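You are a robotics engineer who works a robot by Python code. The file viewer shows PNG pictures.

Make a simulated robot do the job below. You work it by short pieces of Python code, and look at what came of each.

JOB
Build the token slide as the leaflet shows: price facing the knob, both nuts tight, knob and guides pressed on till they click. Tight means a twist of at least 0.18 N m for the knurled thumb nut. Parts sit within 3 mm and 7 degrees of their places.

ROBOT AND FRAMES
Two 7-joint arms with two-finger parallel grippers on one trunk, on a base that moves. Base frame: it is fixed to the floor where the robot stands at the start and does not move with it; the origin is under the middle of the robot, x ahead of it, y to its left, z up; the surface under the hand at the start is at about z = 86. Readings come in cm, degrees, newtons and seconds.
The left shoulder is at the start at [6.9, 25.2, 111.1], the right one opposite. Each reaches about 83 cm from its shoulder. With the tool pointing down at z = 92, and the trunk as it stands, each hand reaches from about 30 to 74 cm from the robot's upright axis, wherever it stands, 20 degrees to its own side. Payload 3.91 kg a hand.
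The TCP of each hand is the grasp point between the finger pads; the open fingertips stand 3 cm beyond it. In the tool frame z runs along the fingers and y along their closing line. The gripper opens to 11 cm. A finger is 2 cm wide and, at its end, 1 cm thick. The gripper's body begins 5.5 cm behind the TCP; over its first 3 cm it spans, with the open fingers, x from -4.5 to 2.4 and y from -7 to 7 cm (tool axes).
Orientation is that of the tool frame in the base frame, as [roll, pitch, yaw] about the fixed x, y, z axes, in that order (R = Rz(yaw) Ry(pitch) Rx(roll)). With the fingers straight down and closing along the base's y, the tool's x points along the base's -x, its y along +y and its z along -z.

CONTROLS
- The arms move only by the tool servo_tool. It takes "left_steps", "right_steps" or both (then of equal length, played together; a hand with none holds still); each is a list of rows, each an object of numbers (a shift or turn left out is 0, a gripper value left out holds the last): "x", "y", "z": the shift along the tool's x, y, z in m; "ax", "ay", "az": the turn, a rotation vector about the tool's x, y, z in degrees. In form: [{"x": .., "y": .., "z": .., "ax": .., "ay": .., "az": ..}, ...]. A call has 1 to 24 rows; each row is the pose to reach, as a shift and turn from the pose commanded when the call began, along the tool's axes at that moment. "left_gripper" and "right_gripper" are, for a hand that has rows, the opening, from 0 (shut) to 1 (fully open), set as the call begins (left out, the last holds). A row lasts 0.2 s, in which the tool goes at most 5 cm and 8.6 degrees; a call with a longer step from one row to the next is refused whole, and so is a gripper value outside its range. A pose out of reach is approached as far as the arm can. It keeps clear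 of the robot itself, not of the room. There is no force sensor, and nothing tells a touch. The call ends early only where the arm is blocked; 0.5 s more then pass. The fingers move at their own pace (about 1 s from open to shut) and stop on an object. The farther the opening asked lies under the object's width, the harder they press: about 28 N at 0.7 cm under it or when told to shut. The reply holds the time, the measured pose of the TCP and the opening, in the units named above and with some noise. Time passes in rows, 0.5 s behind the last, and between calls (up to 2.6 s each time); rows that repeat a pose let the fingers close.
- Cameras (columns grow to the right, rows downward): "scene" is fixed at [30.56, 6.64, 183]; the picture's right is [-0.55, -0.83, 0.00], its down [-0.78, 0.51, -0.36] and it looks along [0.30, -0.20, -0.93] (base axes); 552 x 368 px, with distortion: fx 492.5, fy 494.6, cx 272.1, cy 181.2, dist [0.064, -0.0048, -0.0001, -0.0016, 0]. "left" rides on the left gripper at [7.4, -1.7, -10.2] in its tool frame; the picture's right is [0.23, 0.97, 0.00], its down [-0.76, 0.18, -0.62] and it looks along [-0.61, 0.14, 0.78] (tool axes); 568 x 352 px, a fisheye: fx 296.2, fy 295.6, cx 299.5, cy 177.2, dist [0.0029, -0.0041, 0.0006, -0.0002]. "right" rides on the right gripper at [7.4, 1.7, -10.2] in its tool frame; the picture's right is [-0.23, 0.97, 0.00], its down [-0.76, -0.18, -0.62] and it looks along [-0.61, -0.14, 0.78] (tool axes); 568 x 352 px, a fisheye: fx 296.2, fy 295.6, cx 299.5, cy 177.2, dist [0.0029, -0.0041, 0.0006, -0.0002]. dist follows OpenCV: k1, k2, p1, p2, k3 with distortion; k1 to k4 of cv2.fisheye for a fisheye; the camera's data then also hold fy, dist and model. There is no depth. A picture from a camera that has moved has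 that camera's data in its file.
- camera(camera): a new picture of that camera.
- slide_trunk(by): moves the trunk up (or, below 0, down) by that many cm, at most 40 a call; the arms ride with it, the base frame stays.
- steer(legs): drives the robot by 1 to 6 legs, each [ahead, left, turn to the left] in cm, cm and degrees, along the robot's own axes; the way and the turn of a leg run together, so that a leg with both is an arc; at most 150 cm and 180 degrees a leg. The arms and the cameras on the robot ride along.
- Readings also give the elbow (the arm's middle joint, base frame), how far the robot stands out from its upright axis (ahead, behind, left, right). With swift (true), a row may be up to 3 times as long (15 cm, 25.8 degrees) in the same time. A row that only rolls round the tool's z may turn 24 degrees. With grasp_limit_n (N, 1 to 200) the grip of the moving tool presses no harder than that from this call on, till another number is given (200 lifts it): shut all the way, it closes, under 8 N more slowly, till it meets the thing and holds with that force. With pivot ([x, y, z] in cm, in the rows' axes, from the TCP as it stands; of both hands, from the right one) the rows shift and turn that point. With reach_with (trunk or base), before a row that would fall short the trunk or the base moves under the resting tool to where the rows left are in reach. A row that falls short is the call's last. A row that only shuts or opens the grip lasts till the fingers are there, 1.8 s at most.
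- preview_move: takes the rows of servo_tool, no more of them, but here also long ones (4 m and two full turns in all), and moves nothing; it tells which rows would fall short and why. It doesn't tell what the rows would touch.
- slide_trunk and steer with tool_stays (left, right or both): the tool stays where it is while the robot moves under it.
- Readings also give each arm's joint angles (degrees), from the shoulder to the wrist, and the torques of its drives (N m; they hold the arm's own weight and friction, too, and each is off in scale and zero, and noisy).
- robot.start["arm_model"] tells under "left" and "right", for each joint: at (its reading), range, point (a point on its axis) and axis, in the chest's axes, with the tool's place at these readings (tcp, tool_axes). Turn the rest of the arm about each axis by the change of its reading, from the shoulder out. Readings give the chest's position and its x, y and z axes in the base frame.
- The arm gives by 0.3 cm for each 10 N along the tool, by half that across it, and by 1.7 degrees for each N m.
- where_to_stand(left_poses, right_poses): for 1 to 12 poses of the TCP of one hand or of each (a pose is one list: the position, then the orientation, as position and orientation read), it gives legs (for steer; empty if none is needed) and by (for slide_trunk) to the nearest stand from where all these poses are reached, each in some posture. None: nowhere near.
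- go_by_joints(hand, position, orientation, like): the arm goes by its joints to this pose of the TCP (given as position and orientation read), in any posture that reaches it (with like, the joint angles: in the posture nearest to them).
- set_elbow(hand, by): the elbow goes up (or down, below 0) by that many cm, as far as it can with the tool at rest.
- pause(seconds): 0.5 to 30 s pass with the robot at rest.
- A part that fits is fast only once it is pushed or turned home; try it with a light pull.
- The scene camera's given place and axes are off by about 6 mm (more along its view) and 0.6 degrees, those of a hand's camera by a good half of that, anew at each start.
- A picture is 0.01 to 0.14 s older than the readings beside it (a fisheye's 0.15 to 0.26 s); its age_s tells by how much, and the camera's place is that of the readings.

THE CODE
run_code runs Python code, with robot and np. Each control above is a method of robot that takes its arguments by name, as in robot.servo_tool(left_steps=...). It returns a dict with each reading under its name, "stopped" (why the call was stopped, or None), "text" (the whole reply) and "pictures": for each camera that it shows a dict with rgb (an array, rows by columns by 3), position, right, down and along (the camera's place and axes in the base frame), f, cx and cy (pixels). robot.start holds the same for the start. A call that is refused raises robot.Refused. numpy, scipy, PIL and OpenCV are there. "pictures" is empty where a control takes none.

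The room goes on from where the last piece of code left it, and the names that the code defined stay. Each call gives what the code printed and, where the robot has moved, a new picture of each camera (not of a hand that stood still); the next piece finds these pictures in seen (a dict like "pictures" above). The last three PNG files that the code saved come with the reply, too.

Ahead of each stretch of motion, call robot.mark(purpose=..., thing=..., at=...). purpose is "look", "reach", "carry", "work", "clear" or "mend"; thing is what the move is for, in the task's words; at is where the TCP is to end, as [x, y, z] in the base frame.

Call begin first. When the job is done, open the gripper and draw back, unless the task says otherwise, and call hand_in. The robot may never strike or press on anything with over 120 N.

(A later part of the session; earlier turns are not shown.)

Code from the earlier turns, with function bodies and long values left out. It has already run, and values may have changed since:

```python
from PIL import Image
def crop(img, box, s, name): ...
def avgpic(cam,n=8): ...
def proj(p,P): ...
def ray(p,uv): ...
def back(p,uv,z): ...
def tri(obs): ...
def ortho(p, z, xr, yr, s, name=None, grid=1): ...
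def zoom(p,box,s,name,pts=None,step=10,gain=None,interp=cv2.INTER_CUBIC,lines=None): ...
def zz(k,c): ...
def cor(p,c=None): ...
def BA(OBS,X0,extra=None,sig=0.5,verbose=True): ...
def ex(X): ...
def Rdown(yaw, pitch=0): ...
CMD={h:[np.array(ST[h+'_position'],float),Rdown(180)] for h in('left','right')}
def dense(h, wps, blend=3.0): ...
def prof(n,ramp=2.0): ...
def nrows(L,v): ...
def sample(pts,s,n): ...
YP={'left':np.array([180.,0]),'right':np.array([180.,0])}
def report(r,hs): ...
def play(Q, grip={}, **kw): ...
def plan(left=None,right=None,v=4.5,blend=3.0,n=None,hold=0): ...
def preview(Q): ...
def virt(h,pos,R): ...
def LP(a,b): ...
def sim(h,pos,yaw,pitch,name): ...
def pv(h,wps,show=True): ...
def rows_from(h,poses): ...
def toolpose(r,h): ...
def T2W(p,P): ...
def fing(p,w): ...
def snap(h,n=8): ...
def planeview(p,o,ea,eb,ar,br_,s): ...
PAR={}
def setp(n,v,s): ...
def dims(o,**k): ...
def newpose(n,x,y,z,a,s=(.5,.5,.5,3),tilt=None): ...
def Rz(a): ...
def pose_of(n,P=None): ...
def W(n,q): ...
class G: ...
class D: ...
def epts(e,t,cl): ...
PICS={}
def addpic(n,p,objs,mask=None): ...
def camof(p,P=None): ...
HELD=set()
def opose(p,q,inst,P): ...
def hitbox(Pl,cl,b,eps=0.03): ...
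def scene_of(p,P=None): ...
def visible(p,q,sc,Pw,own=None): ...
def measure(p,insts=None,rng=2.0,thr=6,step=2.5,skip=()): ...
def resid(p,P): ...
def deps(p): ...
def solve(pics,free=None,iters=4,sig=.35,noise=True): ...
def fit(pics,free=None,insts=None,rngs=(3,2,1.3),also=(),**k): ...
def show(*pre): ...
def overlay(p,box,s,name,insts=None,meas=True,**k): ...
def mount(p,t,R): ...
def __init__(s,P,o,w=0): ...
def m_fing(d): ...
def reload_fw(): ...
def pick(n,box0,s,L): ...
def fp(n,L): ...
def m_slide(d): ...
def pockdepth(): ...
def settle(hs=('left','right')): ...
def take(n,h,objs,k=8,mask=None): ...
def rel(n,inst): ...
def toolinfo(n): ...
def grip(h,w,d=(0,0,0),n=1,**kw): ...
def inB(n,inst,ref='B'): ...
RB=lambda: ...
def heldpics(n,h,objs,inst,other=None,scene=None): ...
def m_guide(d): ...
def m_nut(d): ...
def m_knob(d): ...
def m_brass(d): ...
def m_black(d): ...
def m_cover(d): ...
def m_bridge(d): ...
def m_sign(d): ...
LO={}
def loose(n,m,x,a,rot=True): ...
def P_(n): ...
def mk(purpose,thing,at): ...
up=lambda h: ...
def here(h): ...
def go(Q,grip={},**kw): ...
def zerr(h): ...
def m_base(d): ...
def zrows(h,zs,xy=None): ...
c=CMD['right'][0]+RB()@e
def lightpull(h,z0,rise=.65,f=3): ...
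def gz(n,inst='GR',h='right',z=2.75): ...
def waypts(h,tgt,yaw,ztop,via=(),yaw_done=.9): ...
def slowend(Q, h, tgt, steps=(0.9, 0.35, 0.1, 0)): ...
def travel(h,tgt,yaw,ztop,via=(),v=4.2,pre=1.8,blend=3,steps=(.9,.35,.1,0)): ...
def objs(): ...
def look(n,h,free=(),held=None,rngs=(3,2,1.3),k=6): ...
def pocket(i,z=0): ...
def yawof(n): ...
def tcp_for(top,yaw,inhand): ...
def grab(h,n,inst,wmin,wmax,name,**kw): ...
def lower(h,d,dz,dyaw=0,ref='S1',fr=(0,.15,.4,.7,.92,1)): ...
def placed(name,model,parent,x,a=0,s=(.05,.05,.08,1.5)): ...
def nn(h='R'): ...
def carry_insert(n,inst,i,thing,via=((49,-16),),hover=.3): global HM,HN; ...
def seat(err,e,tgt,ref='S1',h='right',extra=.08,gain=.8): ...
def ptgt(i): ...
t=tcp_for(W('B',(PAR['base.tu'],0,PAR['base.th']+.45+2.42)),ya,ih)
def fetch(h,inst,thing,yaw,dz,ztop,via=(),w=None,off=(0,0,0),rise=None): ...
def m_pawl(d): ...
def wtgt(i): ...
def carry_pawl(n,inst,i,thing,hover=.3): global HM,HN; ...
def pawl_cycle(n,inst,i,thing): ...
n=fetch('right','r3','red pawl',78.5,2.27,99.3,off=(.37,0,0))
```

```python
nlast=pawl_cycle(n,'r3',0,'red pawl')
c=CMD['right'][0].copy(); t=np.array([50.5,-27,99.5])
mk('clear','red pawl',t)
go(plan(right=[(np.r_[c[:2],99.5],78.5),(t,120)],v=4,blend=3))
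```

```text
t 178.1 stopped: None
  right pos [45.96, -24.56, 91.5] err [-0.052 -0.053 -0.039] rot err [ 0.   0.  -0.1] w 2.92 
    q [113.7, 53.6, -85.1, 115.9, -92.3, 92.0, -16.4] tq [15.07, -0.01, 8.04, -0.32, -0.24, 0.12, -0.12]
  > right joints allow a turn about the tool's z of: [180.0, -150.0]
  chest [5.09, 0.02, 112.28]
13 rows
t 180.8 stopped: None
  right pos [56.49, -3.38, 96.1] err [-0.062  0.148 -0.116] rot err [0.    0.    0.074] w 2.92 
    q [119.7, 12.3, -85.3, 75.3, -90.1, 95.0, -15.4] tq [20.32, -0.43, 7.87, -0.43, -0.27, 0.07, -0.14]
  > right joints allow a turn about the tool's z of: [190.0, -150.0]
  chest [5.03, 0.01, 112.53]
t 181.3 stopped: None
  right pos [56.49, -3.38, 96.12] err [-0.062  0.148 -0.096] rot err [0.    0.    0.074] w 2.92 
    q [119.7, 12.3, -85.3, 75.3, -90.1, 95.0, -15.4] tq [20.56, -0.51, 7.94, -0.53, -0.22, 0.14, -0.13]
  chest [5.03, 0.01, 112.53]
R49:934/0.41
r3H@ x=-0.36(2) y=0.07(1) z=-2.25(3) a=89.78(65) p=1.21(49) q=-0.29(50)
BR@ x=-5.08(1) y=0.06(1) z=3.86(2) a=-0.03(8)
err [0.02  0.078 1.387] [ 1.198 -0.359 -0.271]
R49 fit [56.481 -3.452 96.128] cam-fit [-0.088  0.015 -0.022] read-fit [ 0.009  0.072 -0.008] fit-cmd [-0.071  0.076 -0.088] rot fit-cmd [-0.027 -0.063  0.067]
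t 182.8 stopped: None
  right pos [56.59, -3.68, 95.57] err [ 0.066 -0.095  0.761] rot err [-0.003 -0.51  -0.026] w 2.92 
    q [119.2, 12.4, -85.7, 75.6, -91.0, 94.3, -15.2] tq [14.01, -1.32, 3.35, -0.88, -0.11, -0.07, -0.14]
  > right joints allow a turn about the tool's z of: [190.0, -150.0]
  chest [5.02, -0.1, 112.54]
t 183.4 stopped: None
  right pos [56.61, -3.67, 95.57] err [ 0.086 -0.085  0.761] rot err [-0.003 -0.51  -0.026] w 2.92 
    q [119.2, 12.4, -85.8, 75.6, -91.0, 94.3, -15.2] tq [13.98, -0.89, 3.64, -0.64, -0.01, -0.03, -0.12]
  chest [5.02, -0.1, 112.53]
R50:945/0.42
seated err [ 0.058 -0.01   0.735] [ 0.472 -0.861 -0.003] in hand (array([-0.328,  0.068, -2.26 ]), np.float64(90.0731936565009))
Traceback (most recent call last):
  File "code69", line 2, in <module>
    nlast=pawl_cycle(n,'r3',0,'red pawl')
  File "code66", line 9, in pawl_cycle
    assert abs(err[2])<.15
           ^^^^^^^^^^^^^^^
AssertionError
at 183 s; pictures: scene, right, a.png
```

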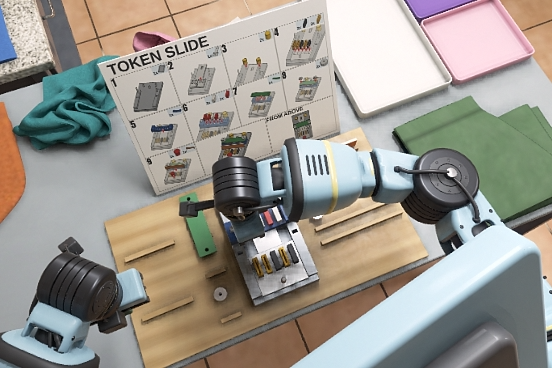

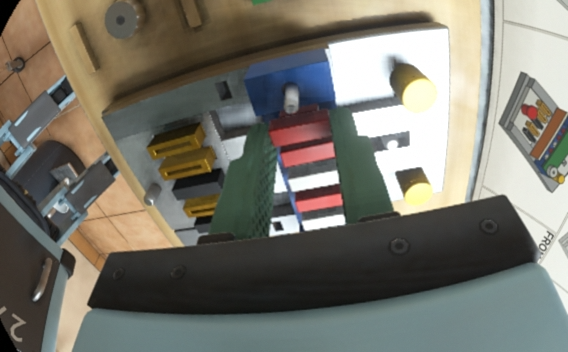

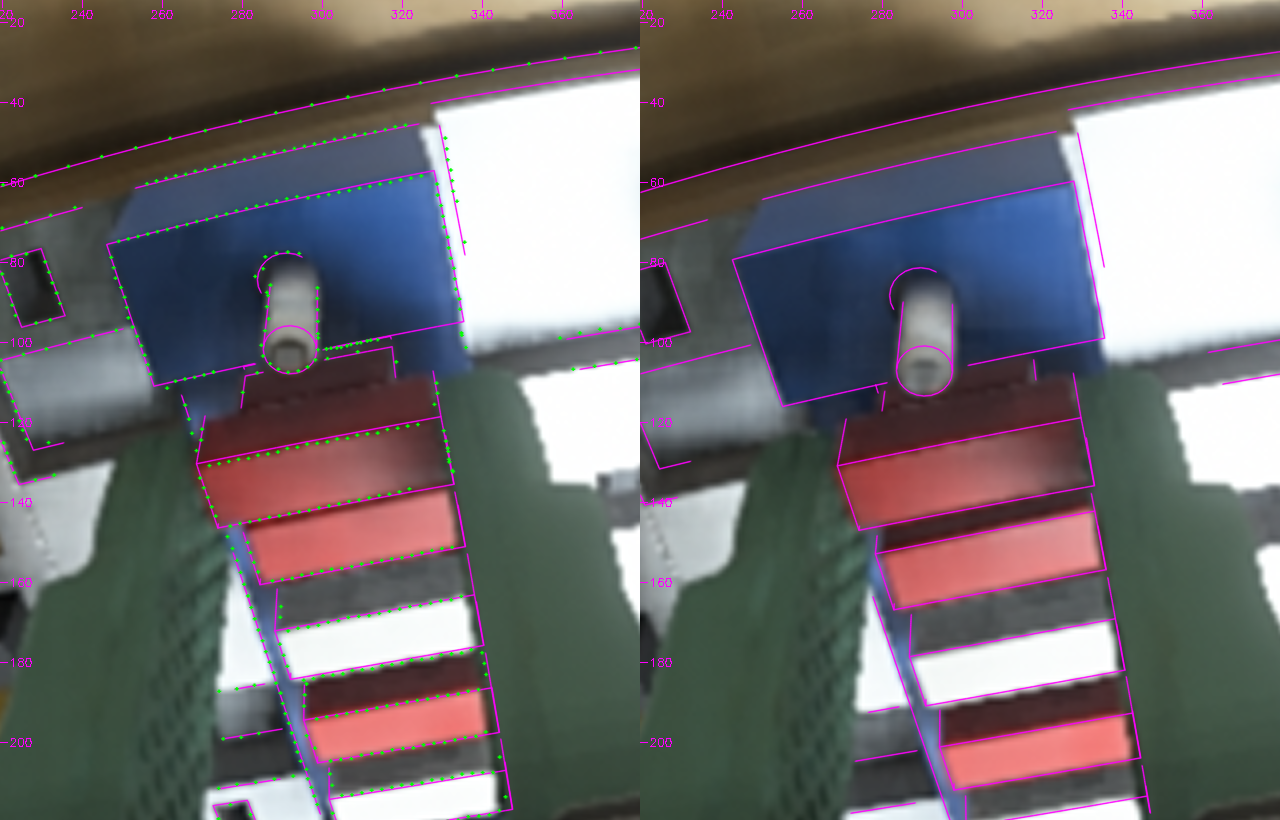

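```python
mk('mend','red pawl',np.r_[CMD['right'][0][:2],95.6])
go(zrows('right',(95.2,95.6))); grip('right',3.8); settle(['right'])
placed('p0','pawl','BR',wtgt(0),s=(.05,.05,.3,1.5)); n=nn()
look(n,'right',free=['p0','p1','p2','p3','p4','BR']); show('p0@','p1@','p2@','p3@','p4@','BR@')
overlay(n,(220,15,380,220),5,'a.png',meas=False)
```

```text
t 184.2 stopped: None
  right pos [56.55, -3.59, 95.57] err [ 0.026 -0.005 -0.03 ] rot err [-0.02  -0.098 -0.026] w 2.92 
    q [119.2, 12.5, -85.6, 75.4, -90.6, 94.6, -15.5] tq [19.82, -0.41, 7.86, -0.76, -0.11, 0.18, -0.17]
  > right joints allow a turn about the tool's z of: [180.0, -150.0]
  chest [5.04, -0.08, 112.55]
t 184.8 stopped: None
  right pos [56.55, -3.59, 95.58] err [ 0.026 -0.005 -0.02 ] rot err [-0.02  -0.098 -0.026] w 3.77 
    q [119.2, 12.5, -85.6, 75.4, -90.5, 94.6, -15.5] tq [20.29, -0.44, 7.86, -0.58, -0.22, 0.12, -0.14]
  > right joints allow a turn about the tool's z of: [180.0, -150.0]
  chest [5.04, -0.08, 112.55]
t 185.3 stopped: None
  right pos [56.55, -3.59, 95.59] err [ 0.026 -0.005 -0.01 ] rot err [-0.02  -0.098 -0.026] w 3.77 
    q [119.2, 12.5, -85.6, 75.4, -90.5, 94.6, -15.5] tq [20.4, -0.61, 7.84, -0.52, -0.23, 0.1, -0.15]
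  chest [5.04, -0.08, 112.56]
R51:1044/0.38
p0@ x=-0.05(1) y=3.53(3) z=-0.10(6) a=-0.47(61)
p1@ x=0.04(1) y=1.79(3) z=-0.07(4) a=0.98(63)
p2@ x=0.05(1) y=-0.00(3) z=-0.05(4) a=0.64(68)
p3@ x=0.01(1) y=-1.78(4) z=-0.07(4) a=0.55(73)
p4@ x=0.03(2) y=-3.57(4) z=-0.10(4) a=1.12(96)
BR@ x=-5.07(1) y=0.07(1) z=3.88(2) a=0.04(10)
at 185 s; pictures: scene, right, a.png
```

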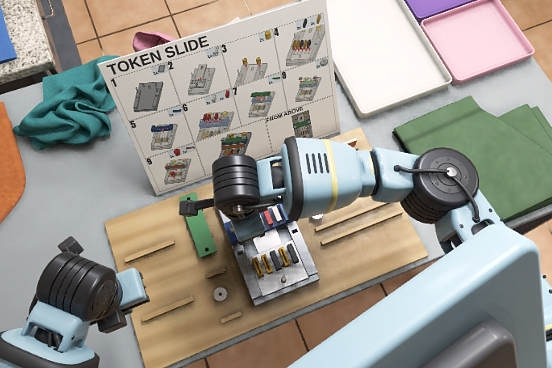

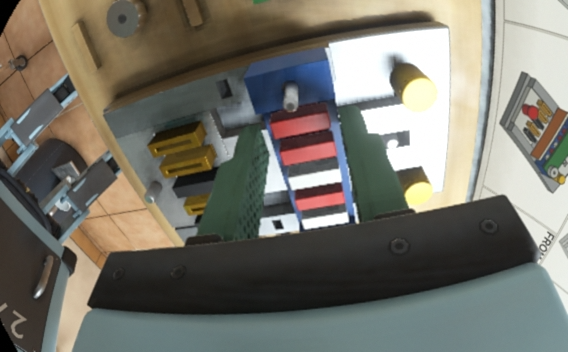

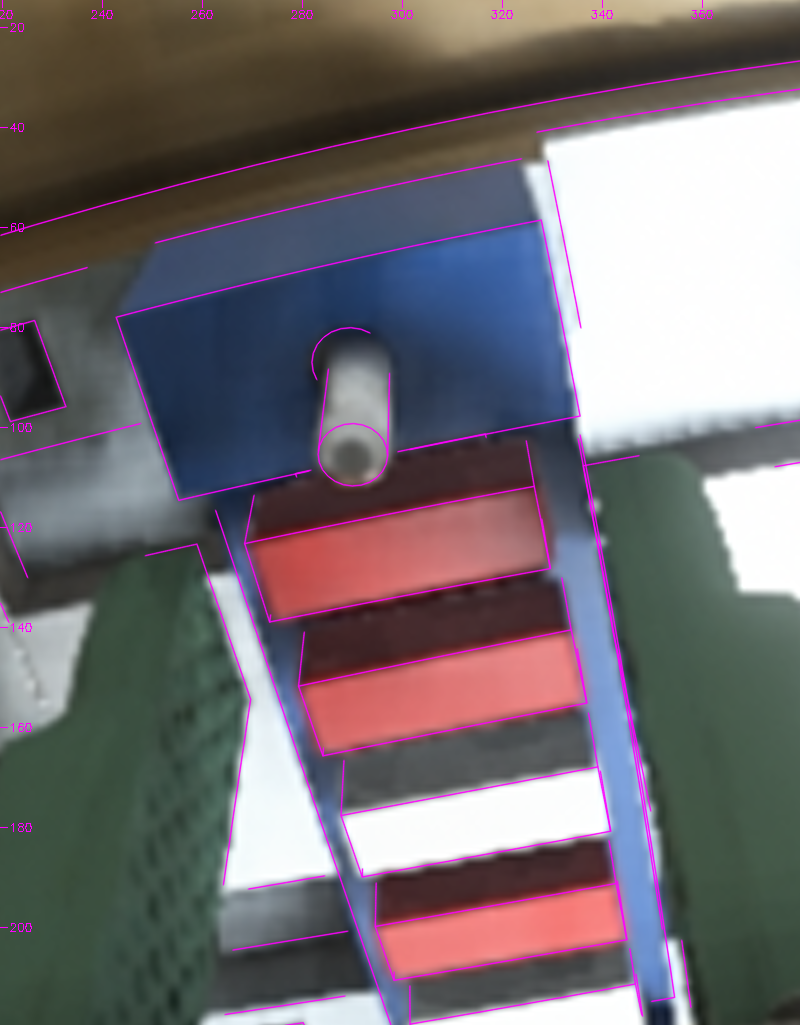

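```python
c=CMD['right'][0].copy(); t=np.array([50.5,-26,99.5])
mk('clear','red pawl',t)
go(plan(right=[(np.r_[c[:2],99.5],78.5),(t,168.5)],v=4.4,blend=2.5))
show('cover.','cov@')
n=fetch('left','cov','green cover',PAR['cov@a']-90,2.17,100,w=4.7)
overlay(n,(100,0,568,250),3,'a.png',meas=False)
```

```text
t 188.4 stopped: None
  right pos [50.45, -26.04, 99.35] err [-0.05 -0.04 -0.15] rot err [ 0.136 -0.334  0.001] w 3.77 
    q [118.9, 50.1, -79.3, 104.3, -87.1, 100.3, -114.2] tq [16.17, -1.35, 8.28, -0.85, -0.24, 0.12, -0.11]
  > right joints allow a turn about the tool's z of: [280.0, -50.0]
  chest [4.98, 0.04, 112.83]
cover. w=1.78(0) l=6.67(1) h=0.46(2) hu=0.00(1) hv=5.69(1) hr=0.36(1)
cov@ x=63.40(2) y=3.40(2) z=88.04(3) a=78.48(8)
12 rows
t 191.1 stopped: None
  left pos [63.3, 3.46, 90.18] err [-0.104  0.057 -0.026] rot err [0.118 0.078 0.115] w 4.73 
    q [114.5, 2.6, -85.9, 49.5, 84.4, -90.4, -144.7] tq [21.39, -0.81, 6.44, 0.58, 0.07, 0.05, 0.04]
  > left joints allow a turn about the tool's z of: [20.0, -320.0]
  chest [5.09, -0.01, 112.42]
t 191.6 stopped: None
  left pos [63.29, 3.45, 90.18] err [-0.114  0.047 -0.026] rot err [0.118 0.078 0.115] w 4.73 
    q [114.5, 2.6, -85.9, 49.5, 84.4, -90.4, -144.7] tq [21.23, -1.11, 6.64, 1.08, 0.19, 0.0, 0.02]
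  chest [5.09, -0.01, 112.42]
L52:543/0.32
L52 cov edges 159 rel (array([-0.1  , -0.051, -2.24 ]), np.float64(-90.19557474452499)) moved [-0.0, -0.0, 0.0, -0.05]
L52 fit [63.3    3.365 90.277] cam-fit [0.006 0.057 0.067] read-fit [-0.01   0.085 -0.097] fit-cmd [-0.103 -0.038  0.071] rot fit-cmd [0.079 0.121 0.142]
at 192 s; pictures: scene, right, left, a.png
```

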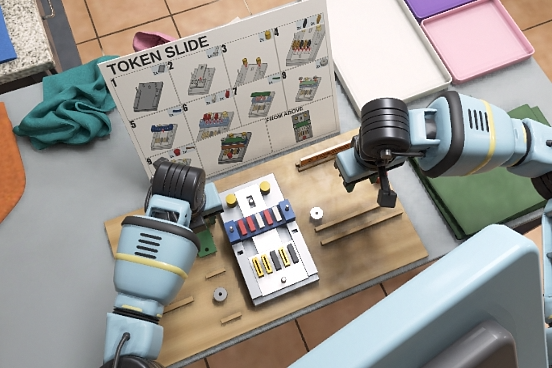

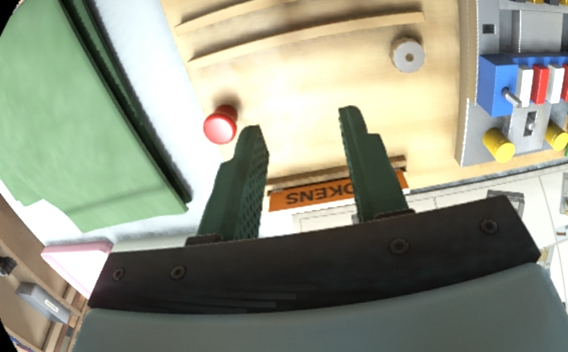

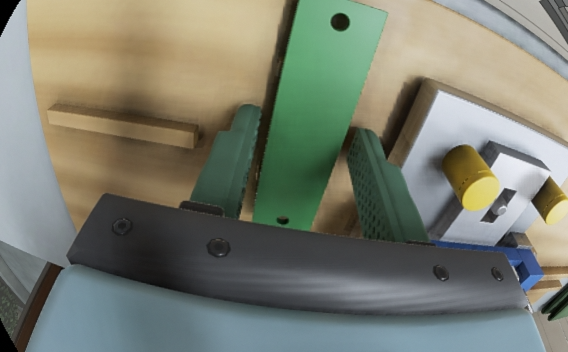

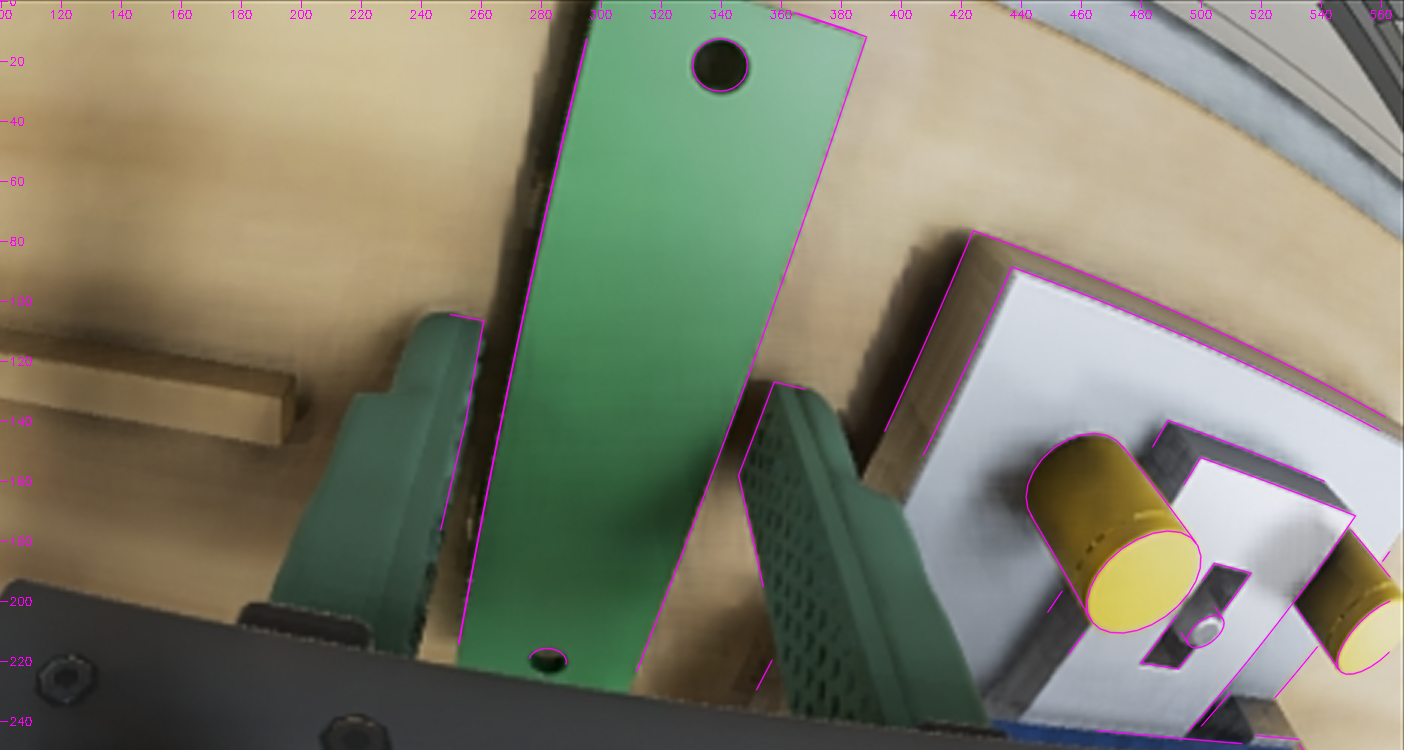

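```python
HN='covH'; ih,a,HM=grab('left',n,'cov',3.3,3.7,HN)
ya=yawof('B')+180-(a%180); t=tcp_for(W('B',(PAR['base.tu'],0,PAR['base.th']+.4+.5)),ya,ih); print(ya,t)
Q=travel('left',t,ya,99.6,pre=1.2,steps=(.6,.25,.08,0),blend=2.5); print(len(Q['left']),'rows')
mk('carry','green cover',t-up(2.4)); go(Q); settle(['left']); n=nn('l')
look(n,'left',free=[HN],held=(HN,HM)); show(HN+'@'); print(inB(n,HN)); toolinfo(n)
n2=nn(); p=take(n2,'right',{**objs(),HN:HM}); p['via']={HN:n}
fit([n,n2],free=[HN+'@'],rngs=(2.5,1.5)); print(inB(n,HN))
Image.fromarray(np.hstack([overlay(n,(130,0,470,250),4,None),overlay(n2,(460,0,568,250),4,None)])).save('a.png')
```

```text
t 192.6 stopped: None
  left pos [63.29, 3.44, 90.19] err [-0.114  0.037 -0.016] rot err [0.118 0.078 0.115] w 3.5 
    q [114.5, 2.6, -85.9, 49.5, 84.3, -90.4, -144.6] tq [21.6, -0.93, 6.85, 0.68, 0.14, 0.06, 0.02]
  > left joints allow a turn about the tool's z of: [20.0, -320.0]
  chest [5.1, -0.01, 112.42]
78.66993754947102 [55.909 -6.886 97.687]
20 rows
t 196.7 stopped: None
  left pos [55.72, -6.85, 97.72] err [-0.189  0.036  0.033] rot err [ 0.    0.   -0.27] w 3.5 
    q [120.3, -5.2, -82.7, 58.8, 87.8, -97.1, -37.6] tq [19.94, 0.17, 7.79, 0.29, 0.08, 0.04, 0.0]
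  > left joints allow a turn about the tool's z of: [130.0, -210.0]
  chest [5.05, 0.0, 112.7]
t 197.2 stopped: None
  left pos [55.74, -6.84, 97.75] err [-0.169  0.046  0.063] rot err [ 0.    0.   -0.27] w 3.5 
    q [120.3, -5.2, -82.7, 58.7, 87.8, -97.1, -37.6] tq [20.2, -0.51, 7.5, -0.04, 0.18, -0.04, 0.04]
  chest [5.05, 0.0, 112.7]
L53:941/0.35
covH@ x=-0.09(1) y=-0.01(1) z=-2.26(3) a=-89.85(10) p=-0.25(31) q=-0.00(62)
(array([-5.174, -0.013,  6.792]), array([  -0.221,    0.064, -179.947]))
L53 fit [55.744 -6.849 97.762] cam-fit [-0.051  0.07  -0.067] read-fit [-0.004  0.009 -0.012] fit-cmd [-0.165  0.037  0.075] rot fit-cmd [-0.043 -0.057 -0.291]
L53:955/0.35 R54:623/0.31
(array([-5.174, -0.019,  6.795]), array([  -0.444,    0.135, -179.928]))
at 197 s; pictures: scene, left, a.png
```

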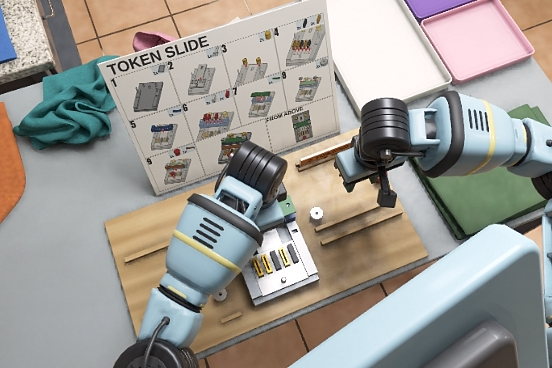

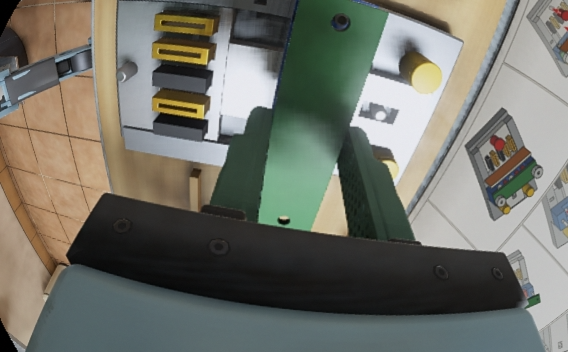

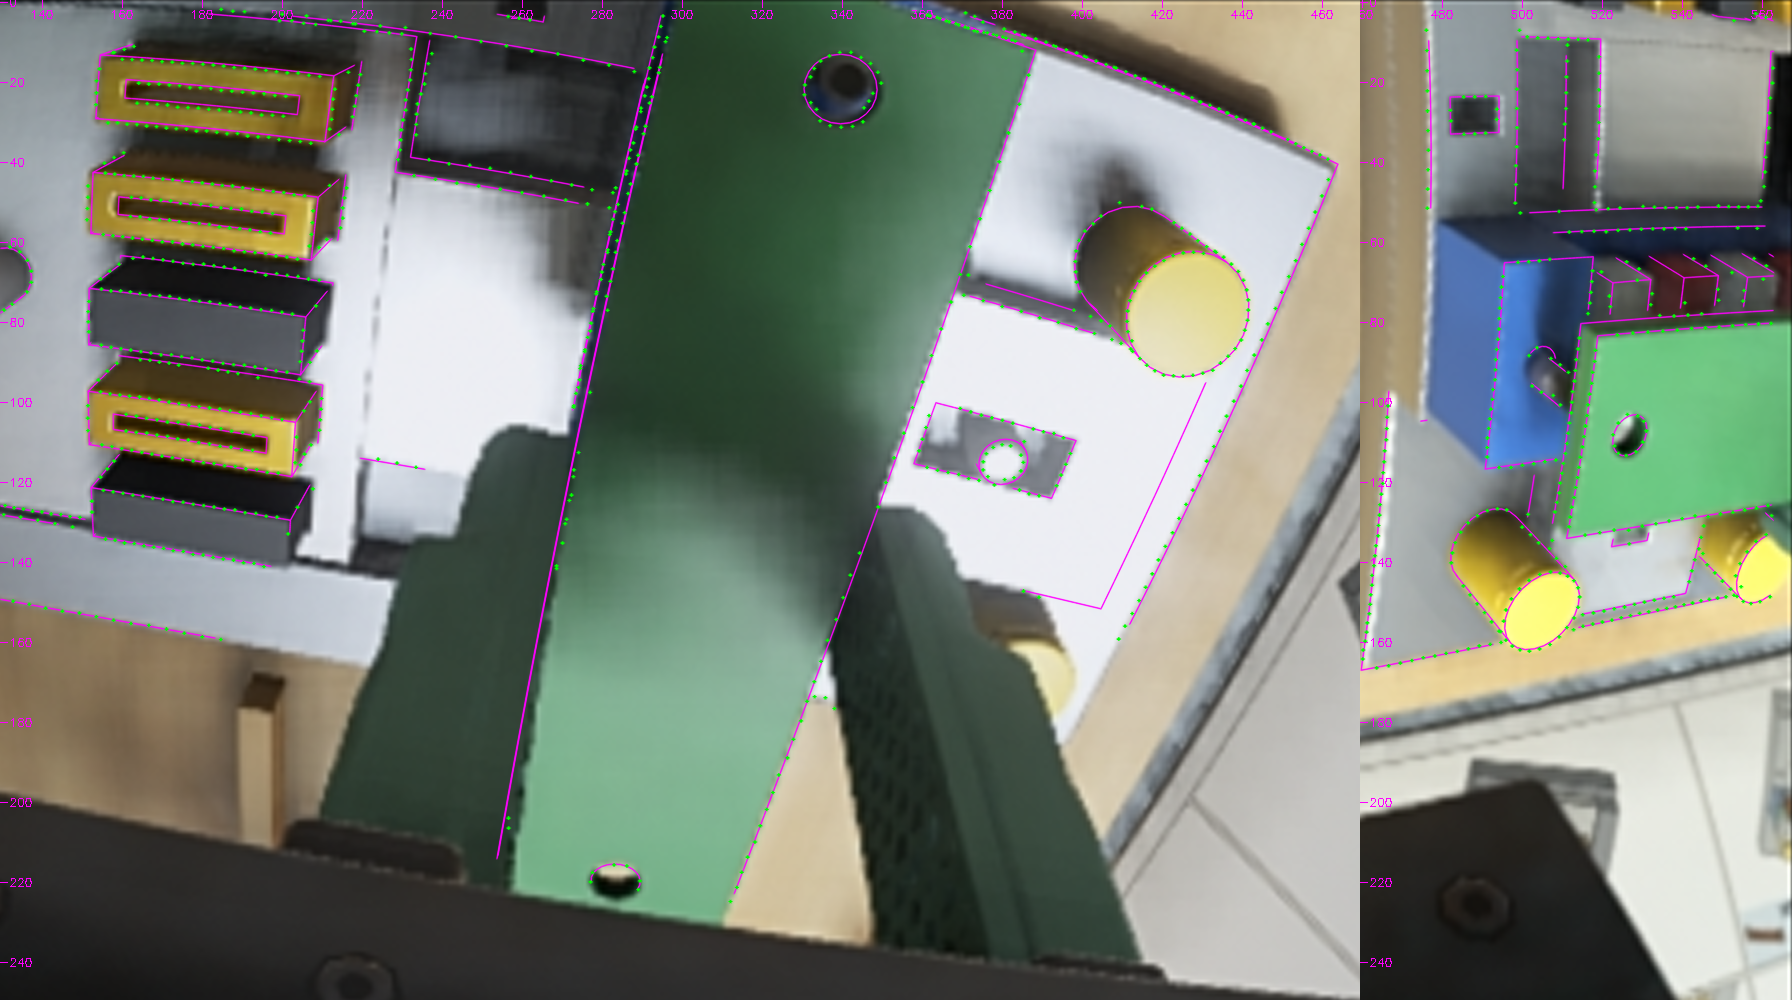

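```python
z0=CMD['left'][0][2]; e0=zerr('left')
lower('left',(.14,.01),-1.05,0,ref='B',fr=(0,.1,.3,.55,.8,1))
if zerr('left')-e0<.3:
    go(zrows('left',z0-np.array([1.4,1.85,2.2,2.4,2.45])))
settle(['left']); n=nn('l')
look(n,'left',free=[HN],held=(HN,HM)); show(HN+'@'); print(inB(n,HN)); toolinfo(n)
overlay(n,(130,0,470,250),3,'a.png',meas=False)
```

```text
t 198.7 stopped: None
  left pos [55.88, -6.96, 96.7] err [-0.168 -0.056  0.063] rot err [-0.02  -0.098 -0.27 ] w 3.5 
    q [119.4, -5.3, -83.0, 58.4, 87.1, -96.3, -38.0] tq [19.78, 0.02, 7.37, 0.58, 0.1, 0.03, -0.01]
  > left joints allow a turn about the tool's z of: [130.0, -210.0]
  chest [5.06, 0.0, 112.7]
t 199.7 stopped: None
  left pos [55.97, -6.79, 95.46] err [-0.078  0.114  0.223] rot err [ 0.    0.   -0.27] w 3.5 
    q [118.9, -5.2, -84.8, 58.6, 87.6, -94.5, -37.9] tq [18.51, 0.27, 7.73, 0.08, 0.07, -0.04, 0.08]
  > left joints allow a turn about the tool's z of: [130.0, -210.0]
  chest [5.04, -0.0, 112.49]
t 200.2 stopped: None
  left pos [55.96, -6.76, 95.46] err [-0.088  0.144  0.223] rot err [ 0.    0.   -0.27] w 3.5 
    q [118.9, -5.1, -84.8, 58.7, 87.6, -94.5, -37.9] tq [19.32, -0.53, 7.47, 0.16, 0.04, -0.13, -0.04]
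  chest [5.04, 0.01, 112.49]
L55:1002/0.35
covH@ x=-0.09(1) y=-0.01(1) z=-2.24(3) a=-89.85(11) p=-0.46(30) q=-0.13(62)
(array([-4.98 , -0.008,  4.452]), array([  -0.316,   -0.023, -179.918]))
L55 fit [55.937 -6.879 95.397] cam-fit [-0.009  0.077 -0.015] read-fit [0.023 0.119 0.063] fit-cmd [-0.111  0.025  0.16 ] rot fit-cmd [-0.16  -0.08  -0.269]
at 200 s; pictures: scene, left, a.png
```

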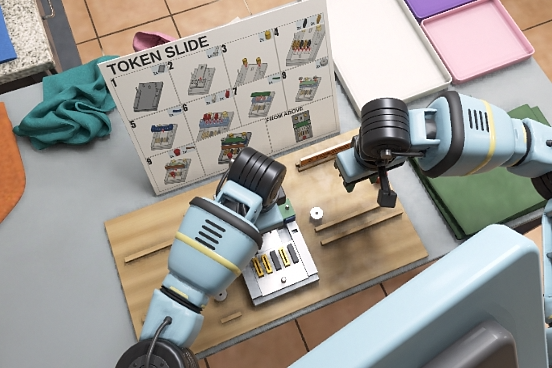

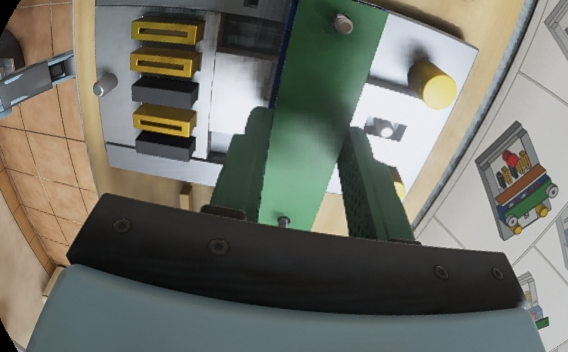

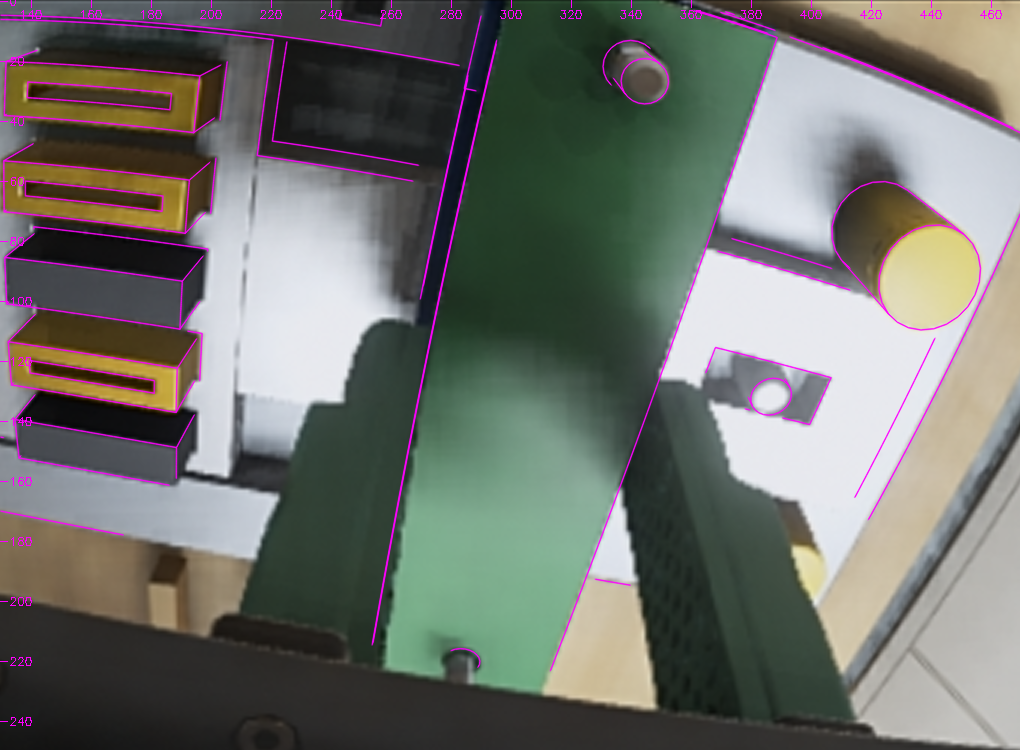

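```python
placed('CV','cover','B',(-4.99,0,4.41),s=(.07,.07,.05,.7))
mk('clear','green cover',CMD['left'][0]+up(3)); grip('left',4.3)
n=fetch('left','nutL','left thumb nut',168.5,2.1,99.0,w=3.9)
a=overlay(n,(200,50,400,200),5,None,meas=False); b=zoom((255*(PICS['R24']['rgbf']/255)**.7).astype(np.uint8),(70,155,145,230),10,None)
Image.fromarray(np.hstack([a,b])).save('a.png'); show('nut.')
```

```text
t 200.8 stopped: None
  left pos [55.87, -6.79, 95.26] err [-0.178  0.114  0.023] rot err [ 0.    0.   -0.27] w 4.32 
    q [118.8, -5.1, -84.8, 58.7, 87.5, -94.5, -37.9] tq [19.62, 0.03, 7.51, 0.33, 0.08, -0.02, 0.0]
  > left joints allow a turn about the tool's z of: [130.0, -210.0]
  chest [5.04, 0.01, 112.49]
19 rows
t 204.9 stopped: None
  left pos [48.74, 6.89, 90.5] err [-0.228  0.086  0.068] rot err [ 0.058 -0.216  0.   ] w 3.91 
    q [112.5, 23.8, -86.0, 100.0, 84.6, -92.4, 64.4] tq [17.38, -0.22, 8.97, 0.6, 0.11, 0.04, 0.07]
  > left joints allow a turn about the tool's z of: [230.0, -110.0]
  chest [5.04, 0.01, 112.48]
t 205.4 stopped: None
  left pos [48.73, 6.88, 90.5] err [-0.238  0.076  0.068] rot err [ 0.058 -0.216  0.   ] w 3.91 
    q [112.5, 23.8, -86.0, 100.0, 84.6, -92.4, 64.4] tq [17.65, -0.86, 9.03, 0.51, 0.14, 0.01, 0.04]
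  chest [5.04, 0.01, 112.48]
L56:672/0.48
L56 nutL edges 74 rel (array([ 0.223,  0.025, -2.113]), np.float64(11.490568080041838)) moved [-0.01, -0.0, -0.01, 0.0]
L56 fit [48.729  6.826 90.435] cam-fit [0.025 0.027 0.055] read-fit [0.001 0.054 0.065] fit-cmd [-0.239  0.022  0.003] rot fit-cmd [-0.075 -0.215  0.01 ]
nut. r=1.25(0) h=1.14(2) hr=0.31(0)
at 205 s; pictures: scene, left, a.png
```

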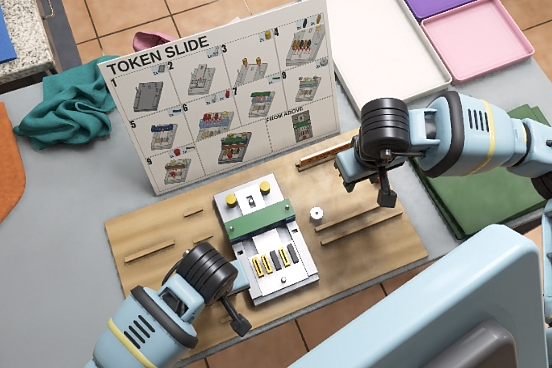

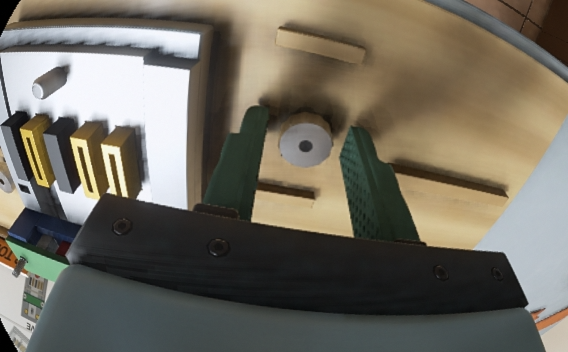

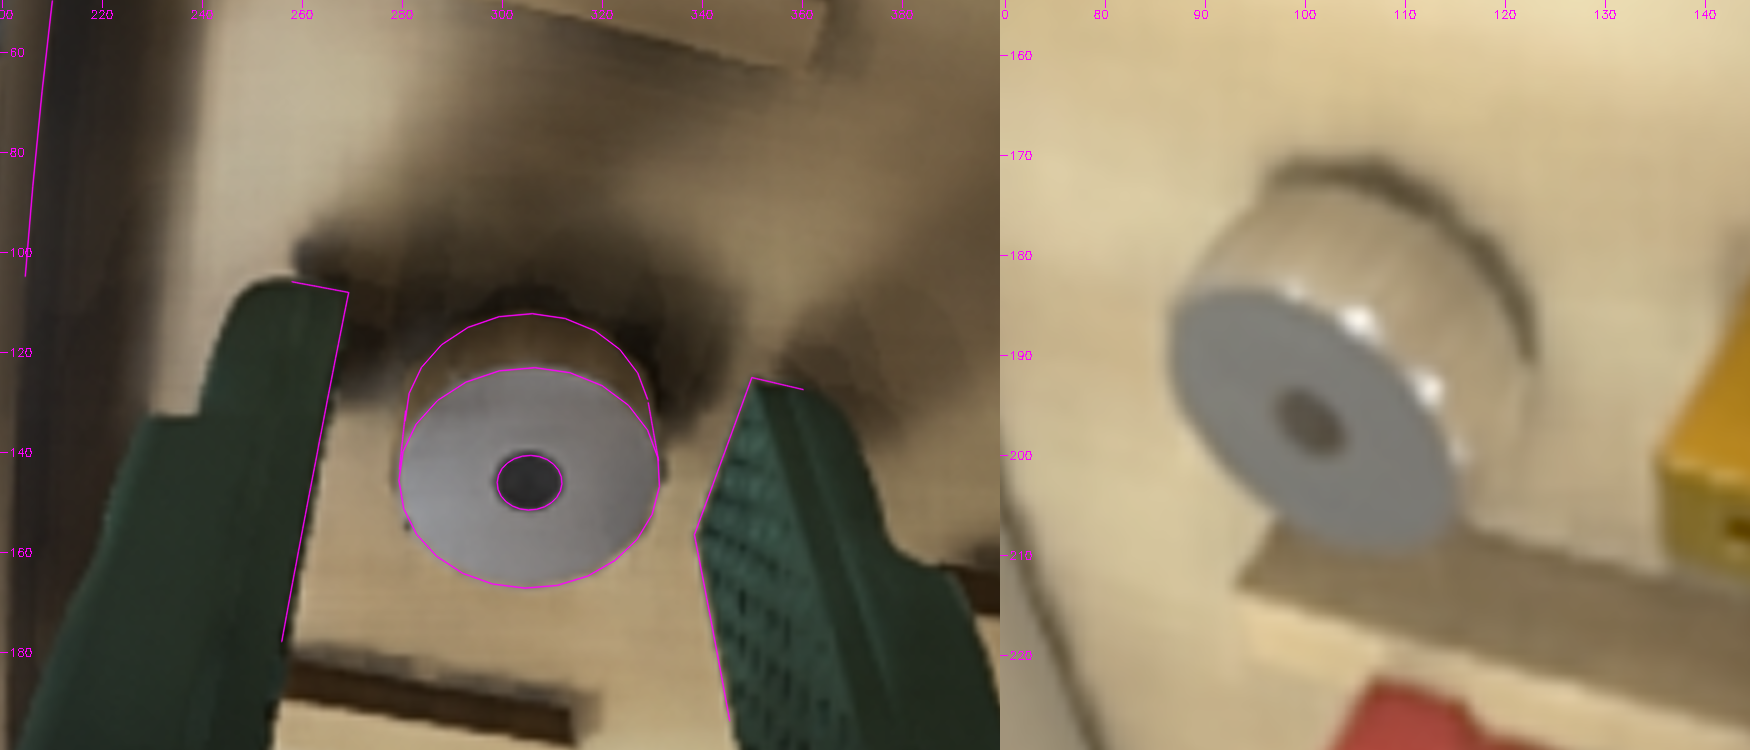

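```python
c=CMD['left'][0]+Rz(YP['left'][0]-180)@[.17,0,0]
go(zrows('left',(c[2],),c[:2])); r=grip('left',0); assert 2.3<r['left_gripper_width']<2.8
HN='nutLH'; HM=LO.pop('nutL'); newpose(HN,0.03,0,-2.11,0,(.15,.04,.05,0),tilt=.5); HELD.add(HN)
def stud(s,z=0): return W('B',(PAR['base.tu'],s*PAR['base.tv'],z))
ya=272; t=stud(1,PAR['base.th']+.4+1.53+2.11)
Q=travel('left',t,ya,100.2,pre=1.0,steps=(.5,.2,.06,0),blend=2.5,v=4.6); print(len(Q['left']),'rows')
mk('carry','left thumb nut',t-up(.6)); go(Q); settle(['left']); n=nn('l')
look(n,'left',free=[HN,'CV'],held=(HN,HM)); show(HN+'@','CV@'); print(inB(n,HN)); toolinfo(n)
overlay(n,(130,0,470,250),4,'a.png')
```

```text
t 205.9 stopped: None
  left pos [48.97, 6.73, 90.41] err [-0.164 -0.04  -0.022] rot err [ 0.058 -0.216  0.1  ] w 3.91 
    q [112.5, 23.5, -86.0, 99.4, 84.6, -92.4, 64.2] tq [17.73, -0.73, 9.12, 0.46, 0.08, -0.06, -0.02]
  > left joints allow a turn about the tool's z of: [230.0, -110.0]
  chest [5.05, -0.0, 112.48]
t 206.5 stopped: None
  left pos [48.97, 6.73, 90.42] err [-0.164 -0.04  -0.012] rot err [ 0.058 -0.216  0.1  ] w 2.57 
    q [112.5, 23.5, -86.0, 99.4, 84.6, -92.4, 64.2] tq [17.17, -0.59, 9.42, 0.51, 0.1, -0.05, -0.02]
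  > left joints allow a turn about the tool's z of: [230.0, -110.0]
  chest [5.04, 0.01, 112.48]
20 rows
t 210.8 stopped: None
  left pos [56.94, -1.16, 98.69] err [-0.125  0.053  0.103] rot err [-0.196 -0.107  0.   ] w 2.57 
    q [122.0, 4.0, -84.4, 66.2, 90.9, -96.6, 154.4] tq [19.37, 0.13, 7.95, -0.15, 0.01, 0.11, 0.02]
  > left joints allow a turn about the tool's z of: [320.0, -20.0]
  chest [4.98, 0.04, 112.73]
t 211.3 stopped: None
  left pos [56.94, -1.16, 98.67] err [-0.125  0.053  0.083] rot err [-0.096 -0.103  0.   ] w 2.57 
    q [122.0, 4.0, -84.4, 66.2, 90.9, -96.6, 154.4] tq [20.1, -0.48, 8.25, 0.19, 0.11, 0.03, -0.03]
  chest [4.98, 0.04, 112.73]
L57:911/0.32
nutLH@ x=0.02(2) y=-0.02(1) z=-2.11(4) a=0.00(0) p=-0.14(46) q=0.02(47)
CV@ x=-4.98(1) y=-0.02(3) z=4.40(4) a=-0.32(20)
(array([-5.156,  5.644,  7.86 ]), array([ -0.234,   0.107, 103.542]))
L57 fit [56.879 -1.239 98.683] cam-fit [ 0.057  0.107 -0.081] read-fit [ 0.061  0.079 -0.013] fit-cmd [-0.187 -0.026  0.096] rot fit-cmd [-0.088 -0.099  0.016]
at 211 s; pictures: scene, left, a.png
```

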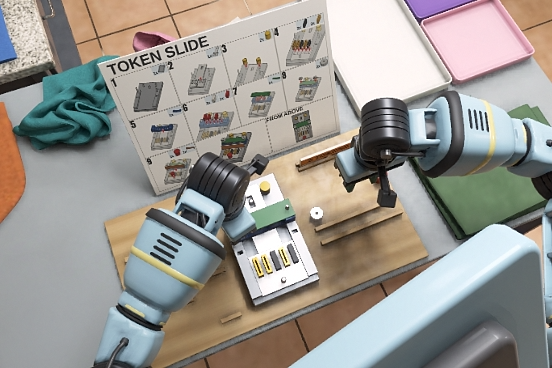

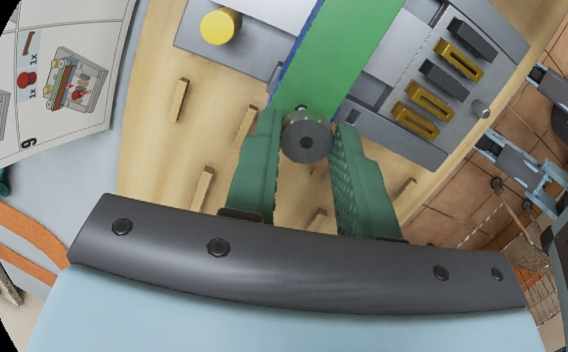

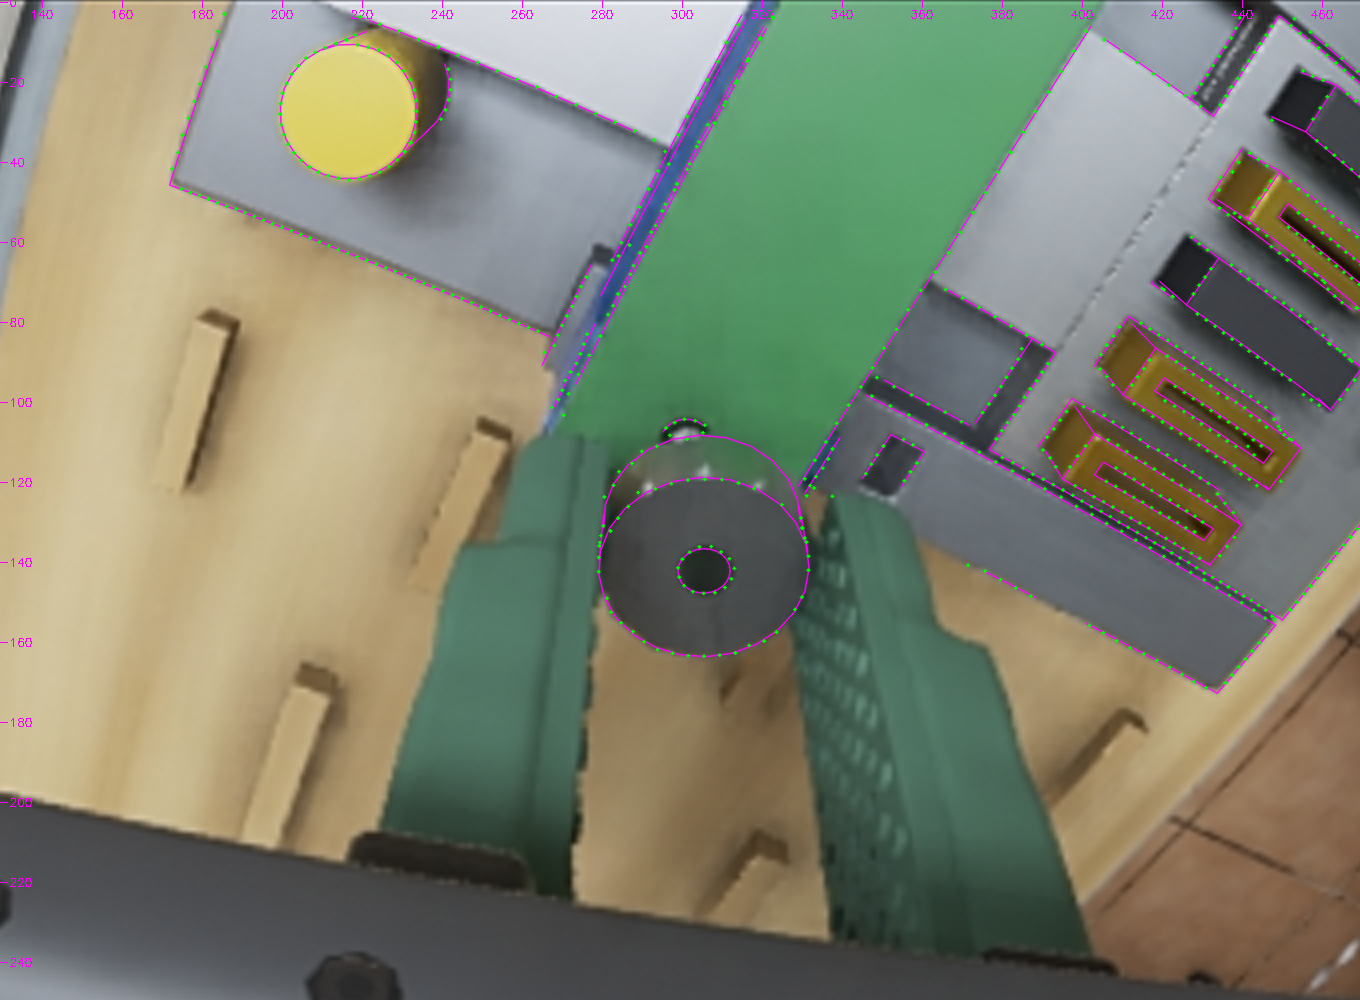

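```python
lower('left',(.14,.045),-.95,0,ref='B',fr=(0,.1,.3,.55,.8,1)); settle(['left']); n=nn('l')
look(n,'left',free=[HN],held=(HN,HM)); show(HN+'@'); print(inB(n,HN)); toolinfo(n)
overlay(n,(230,70,380,190),6,'a.png',meas=False)
```

```text
t 212.8 stopped: None
  left pos [56.95, -1.26, 97.56] err [-0.261 -0.063 -0.077] rot err [-0.096 -0.103  0.   ] w 2.57 
    q [121.0, 3.9, -84.7, 66.0, 90.1, -95.9, 154.2] tq [19.93, 0.21, 8.03, 0.55, 0.12, 0.1, 0.04]
  > left joints allow a turn about the tool's z of: [320.0, -10.0]
  chest [4.99, 0.04, 112.73]
t 213.3 stopped: None
  left pos [56.95, -1.26, 97.56] err [-0.261 -0.063 -0.077] rot err [-0.096 -0.103  0.   ] w 2.57 
    q [121.0, 3.9, -84.7, 66.0, 90.2, -95.9, 154.2] tq [20.22, 0.22, 8.11, 0.08, 0.13, 0.0, 0.02]
  chest [4.98, 0.04, 112.73]
L58:890/0.31
nutLH@ x=0.00(2) y=-0.02(1) z=-2.10(4) a=0.00(0) p=-0.13(46) q=0.07(47)
(array([-4.985,  5.691,  6.891]), array([ -0.194,   0.186, 103.553]))
L58 fit [57.056 -1.216 97.705] cam-fit [ 0.043  0.016 -0.15 ] read-fit [-0.106 -0.044 -0.145] fit-cmd [-0.155 -0.019  0.068] rot fit-cmd [-0.113 -0.068  0.028]
at 213 s; pictures: scene, left, a.png
```

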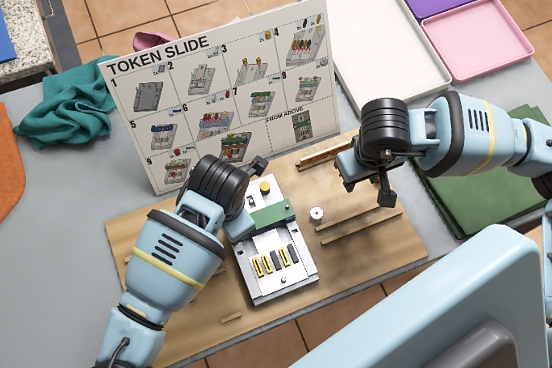

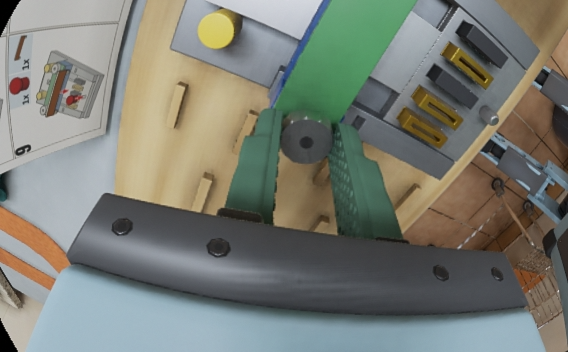

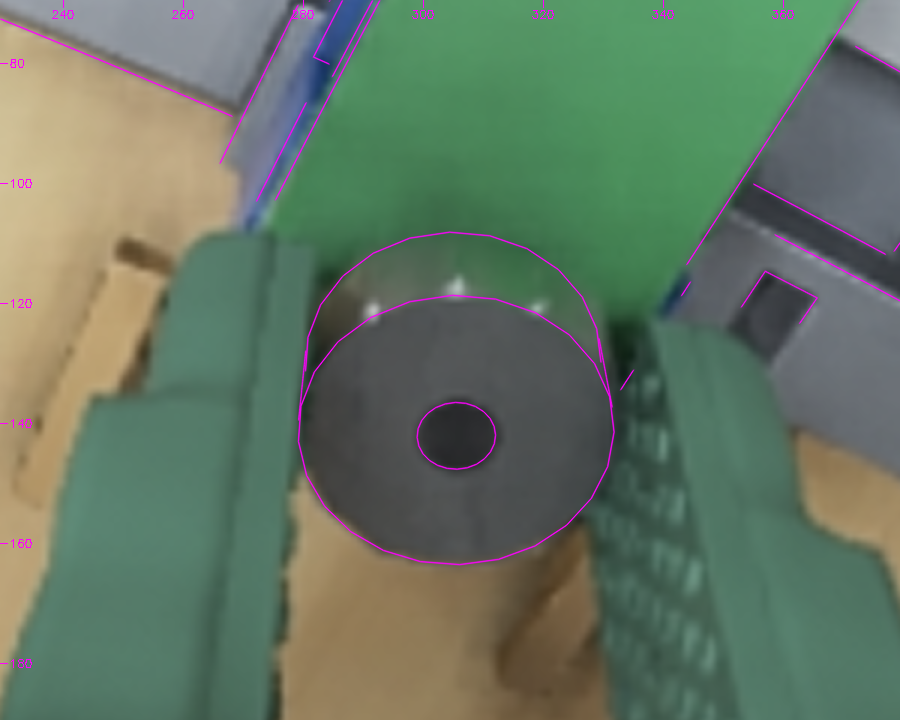

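```python
e0=zerr('left'); z0=CMD['left'][0][2]
go(zrows('left',z0-np.array([.2,.4,.5])))
if zerr('left')-e0<.2: go(zrows('left',z0-np.array([.7,.9,1.0])))
settle(['left']); n=nn('l')
look(n,'left',free=[HN],held=(HN,HM)); show(HN+'@'); print(inB(n,HN)); toolinfo(n)
overlay(n,(230,70,380,190),5,'a.png',meas=False)
```

```text
t 214.0 stopped: None
  left pos [57.0, -1.17, 97.31] err [-0.211  0.027  0.173] rot err [-0.096 -0.103  0.   ] w 2.57 
    q [120.6, 4.0, -84.9, 66.1, 89.9, -95.6, 154.2] tq [18.61, -0.01, 7.62, -0.51, -0.01, 0.1, -0.03]
  > left joints allow a turn about the tool's z of: [320.0, -10.0]
  chest [4.99, 0.03, 112.73]
t 214.5 stopped: None
  left pos [57.0, -1.17, 97.31] err [-0.211  0.027  0.173] rot err [-0.096 -0.103  0.   ] w 2.57 
    q [120.6, 3.9, -84.9, 66.1, 89.8, -95.6, 154.2] tq [19.06, -0.32, 7.8, 0.37, 0.16, 0.03, 0.03]
  chest [4.97, 0.04, 112.73]
L59:900/0.36
nutLH@ x=-0.02(3) y=-0.01(1) z=-2.09(4) a=0.00(0) p=-0.01(46) q=0.09(47)
(array([-4.993,  5.651,  6.468]), array([ -0.088,   0.184, 103.562]))
L59 fit [57.046 -1.227 97.268] cam-fit [-0.051  0.064  0.124] read-fit [-0.046  0.057  0.042] fit-cmd [-0.166 -0.03   0.131] rot fit-cmd [-0.089 -0.083  0.036]
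at 215 s; pictures: scene, left, a.png
```

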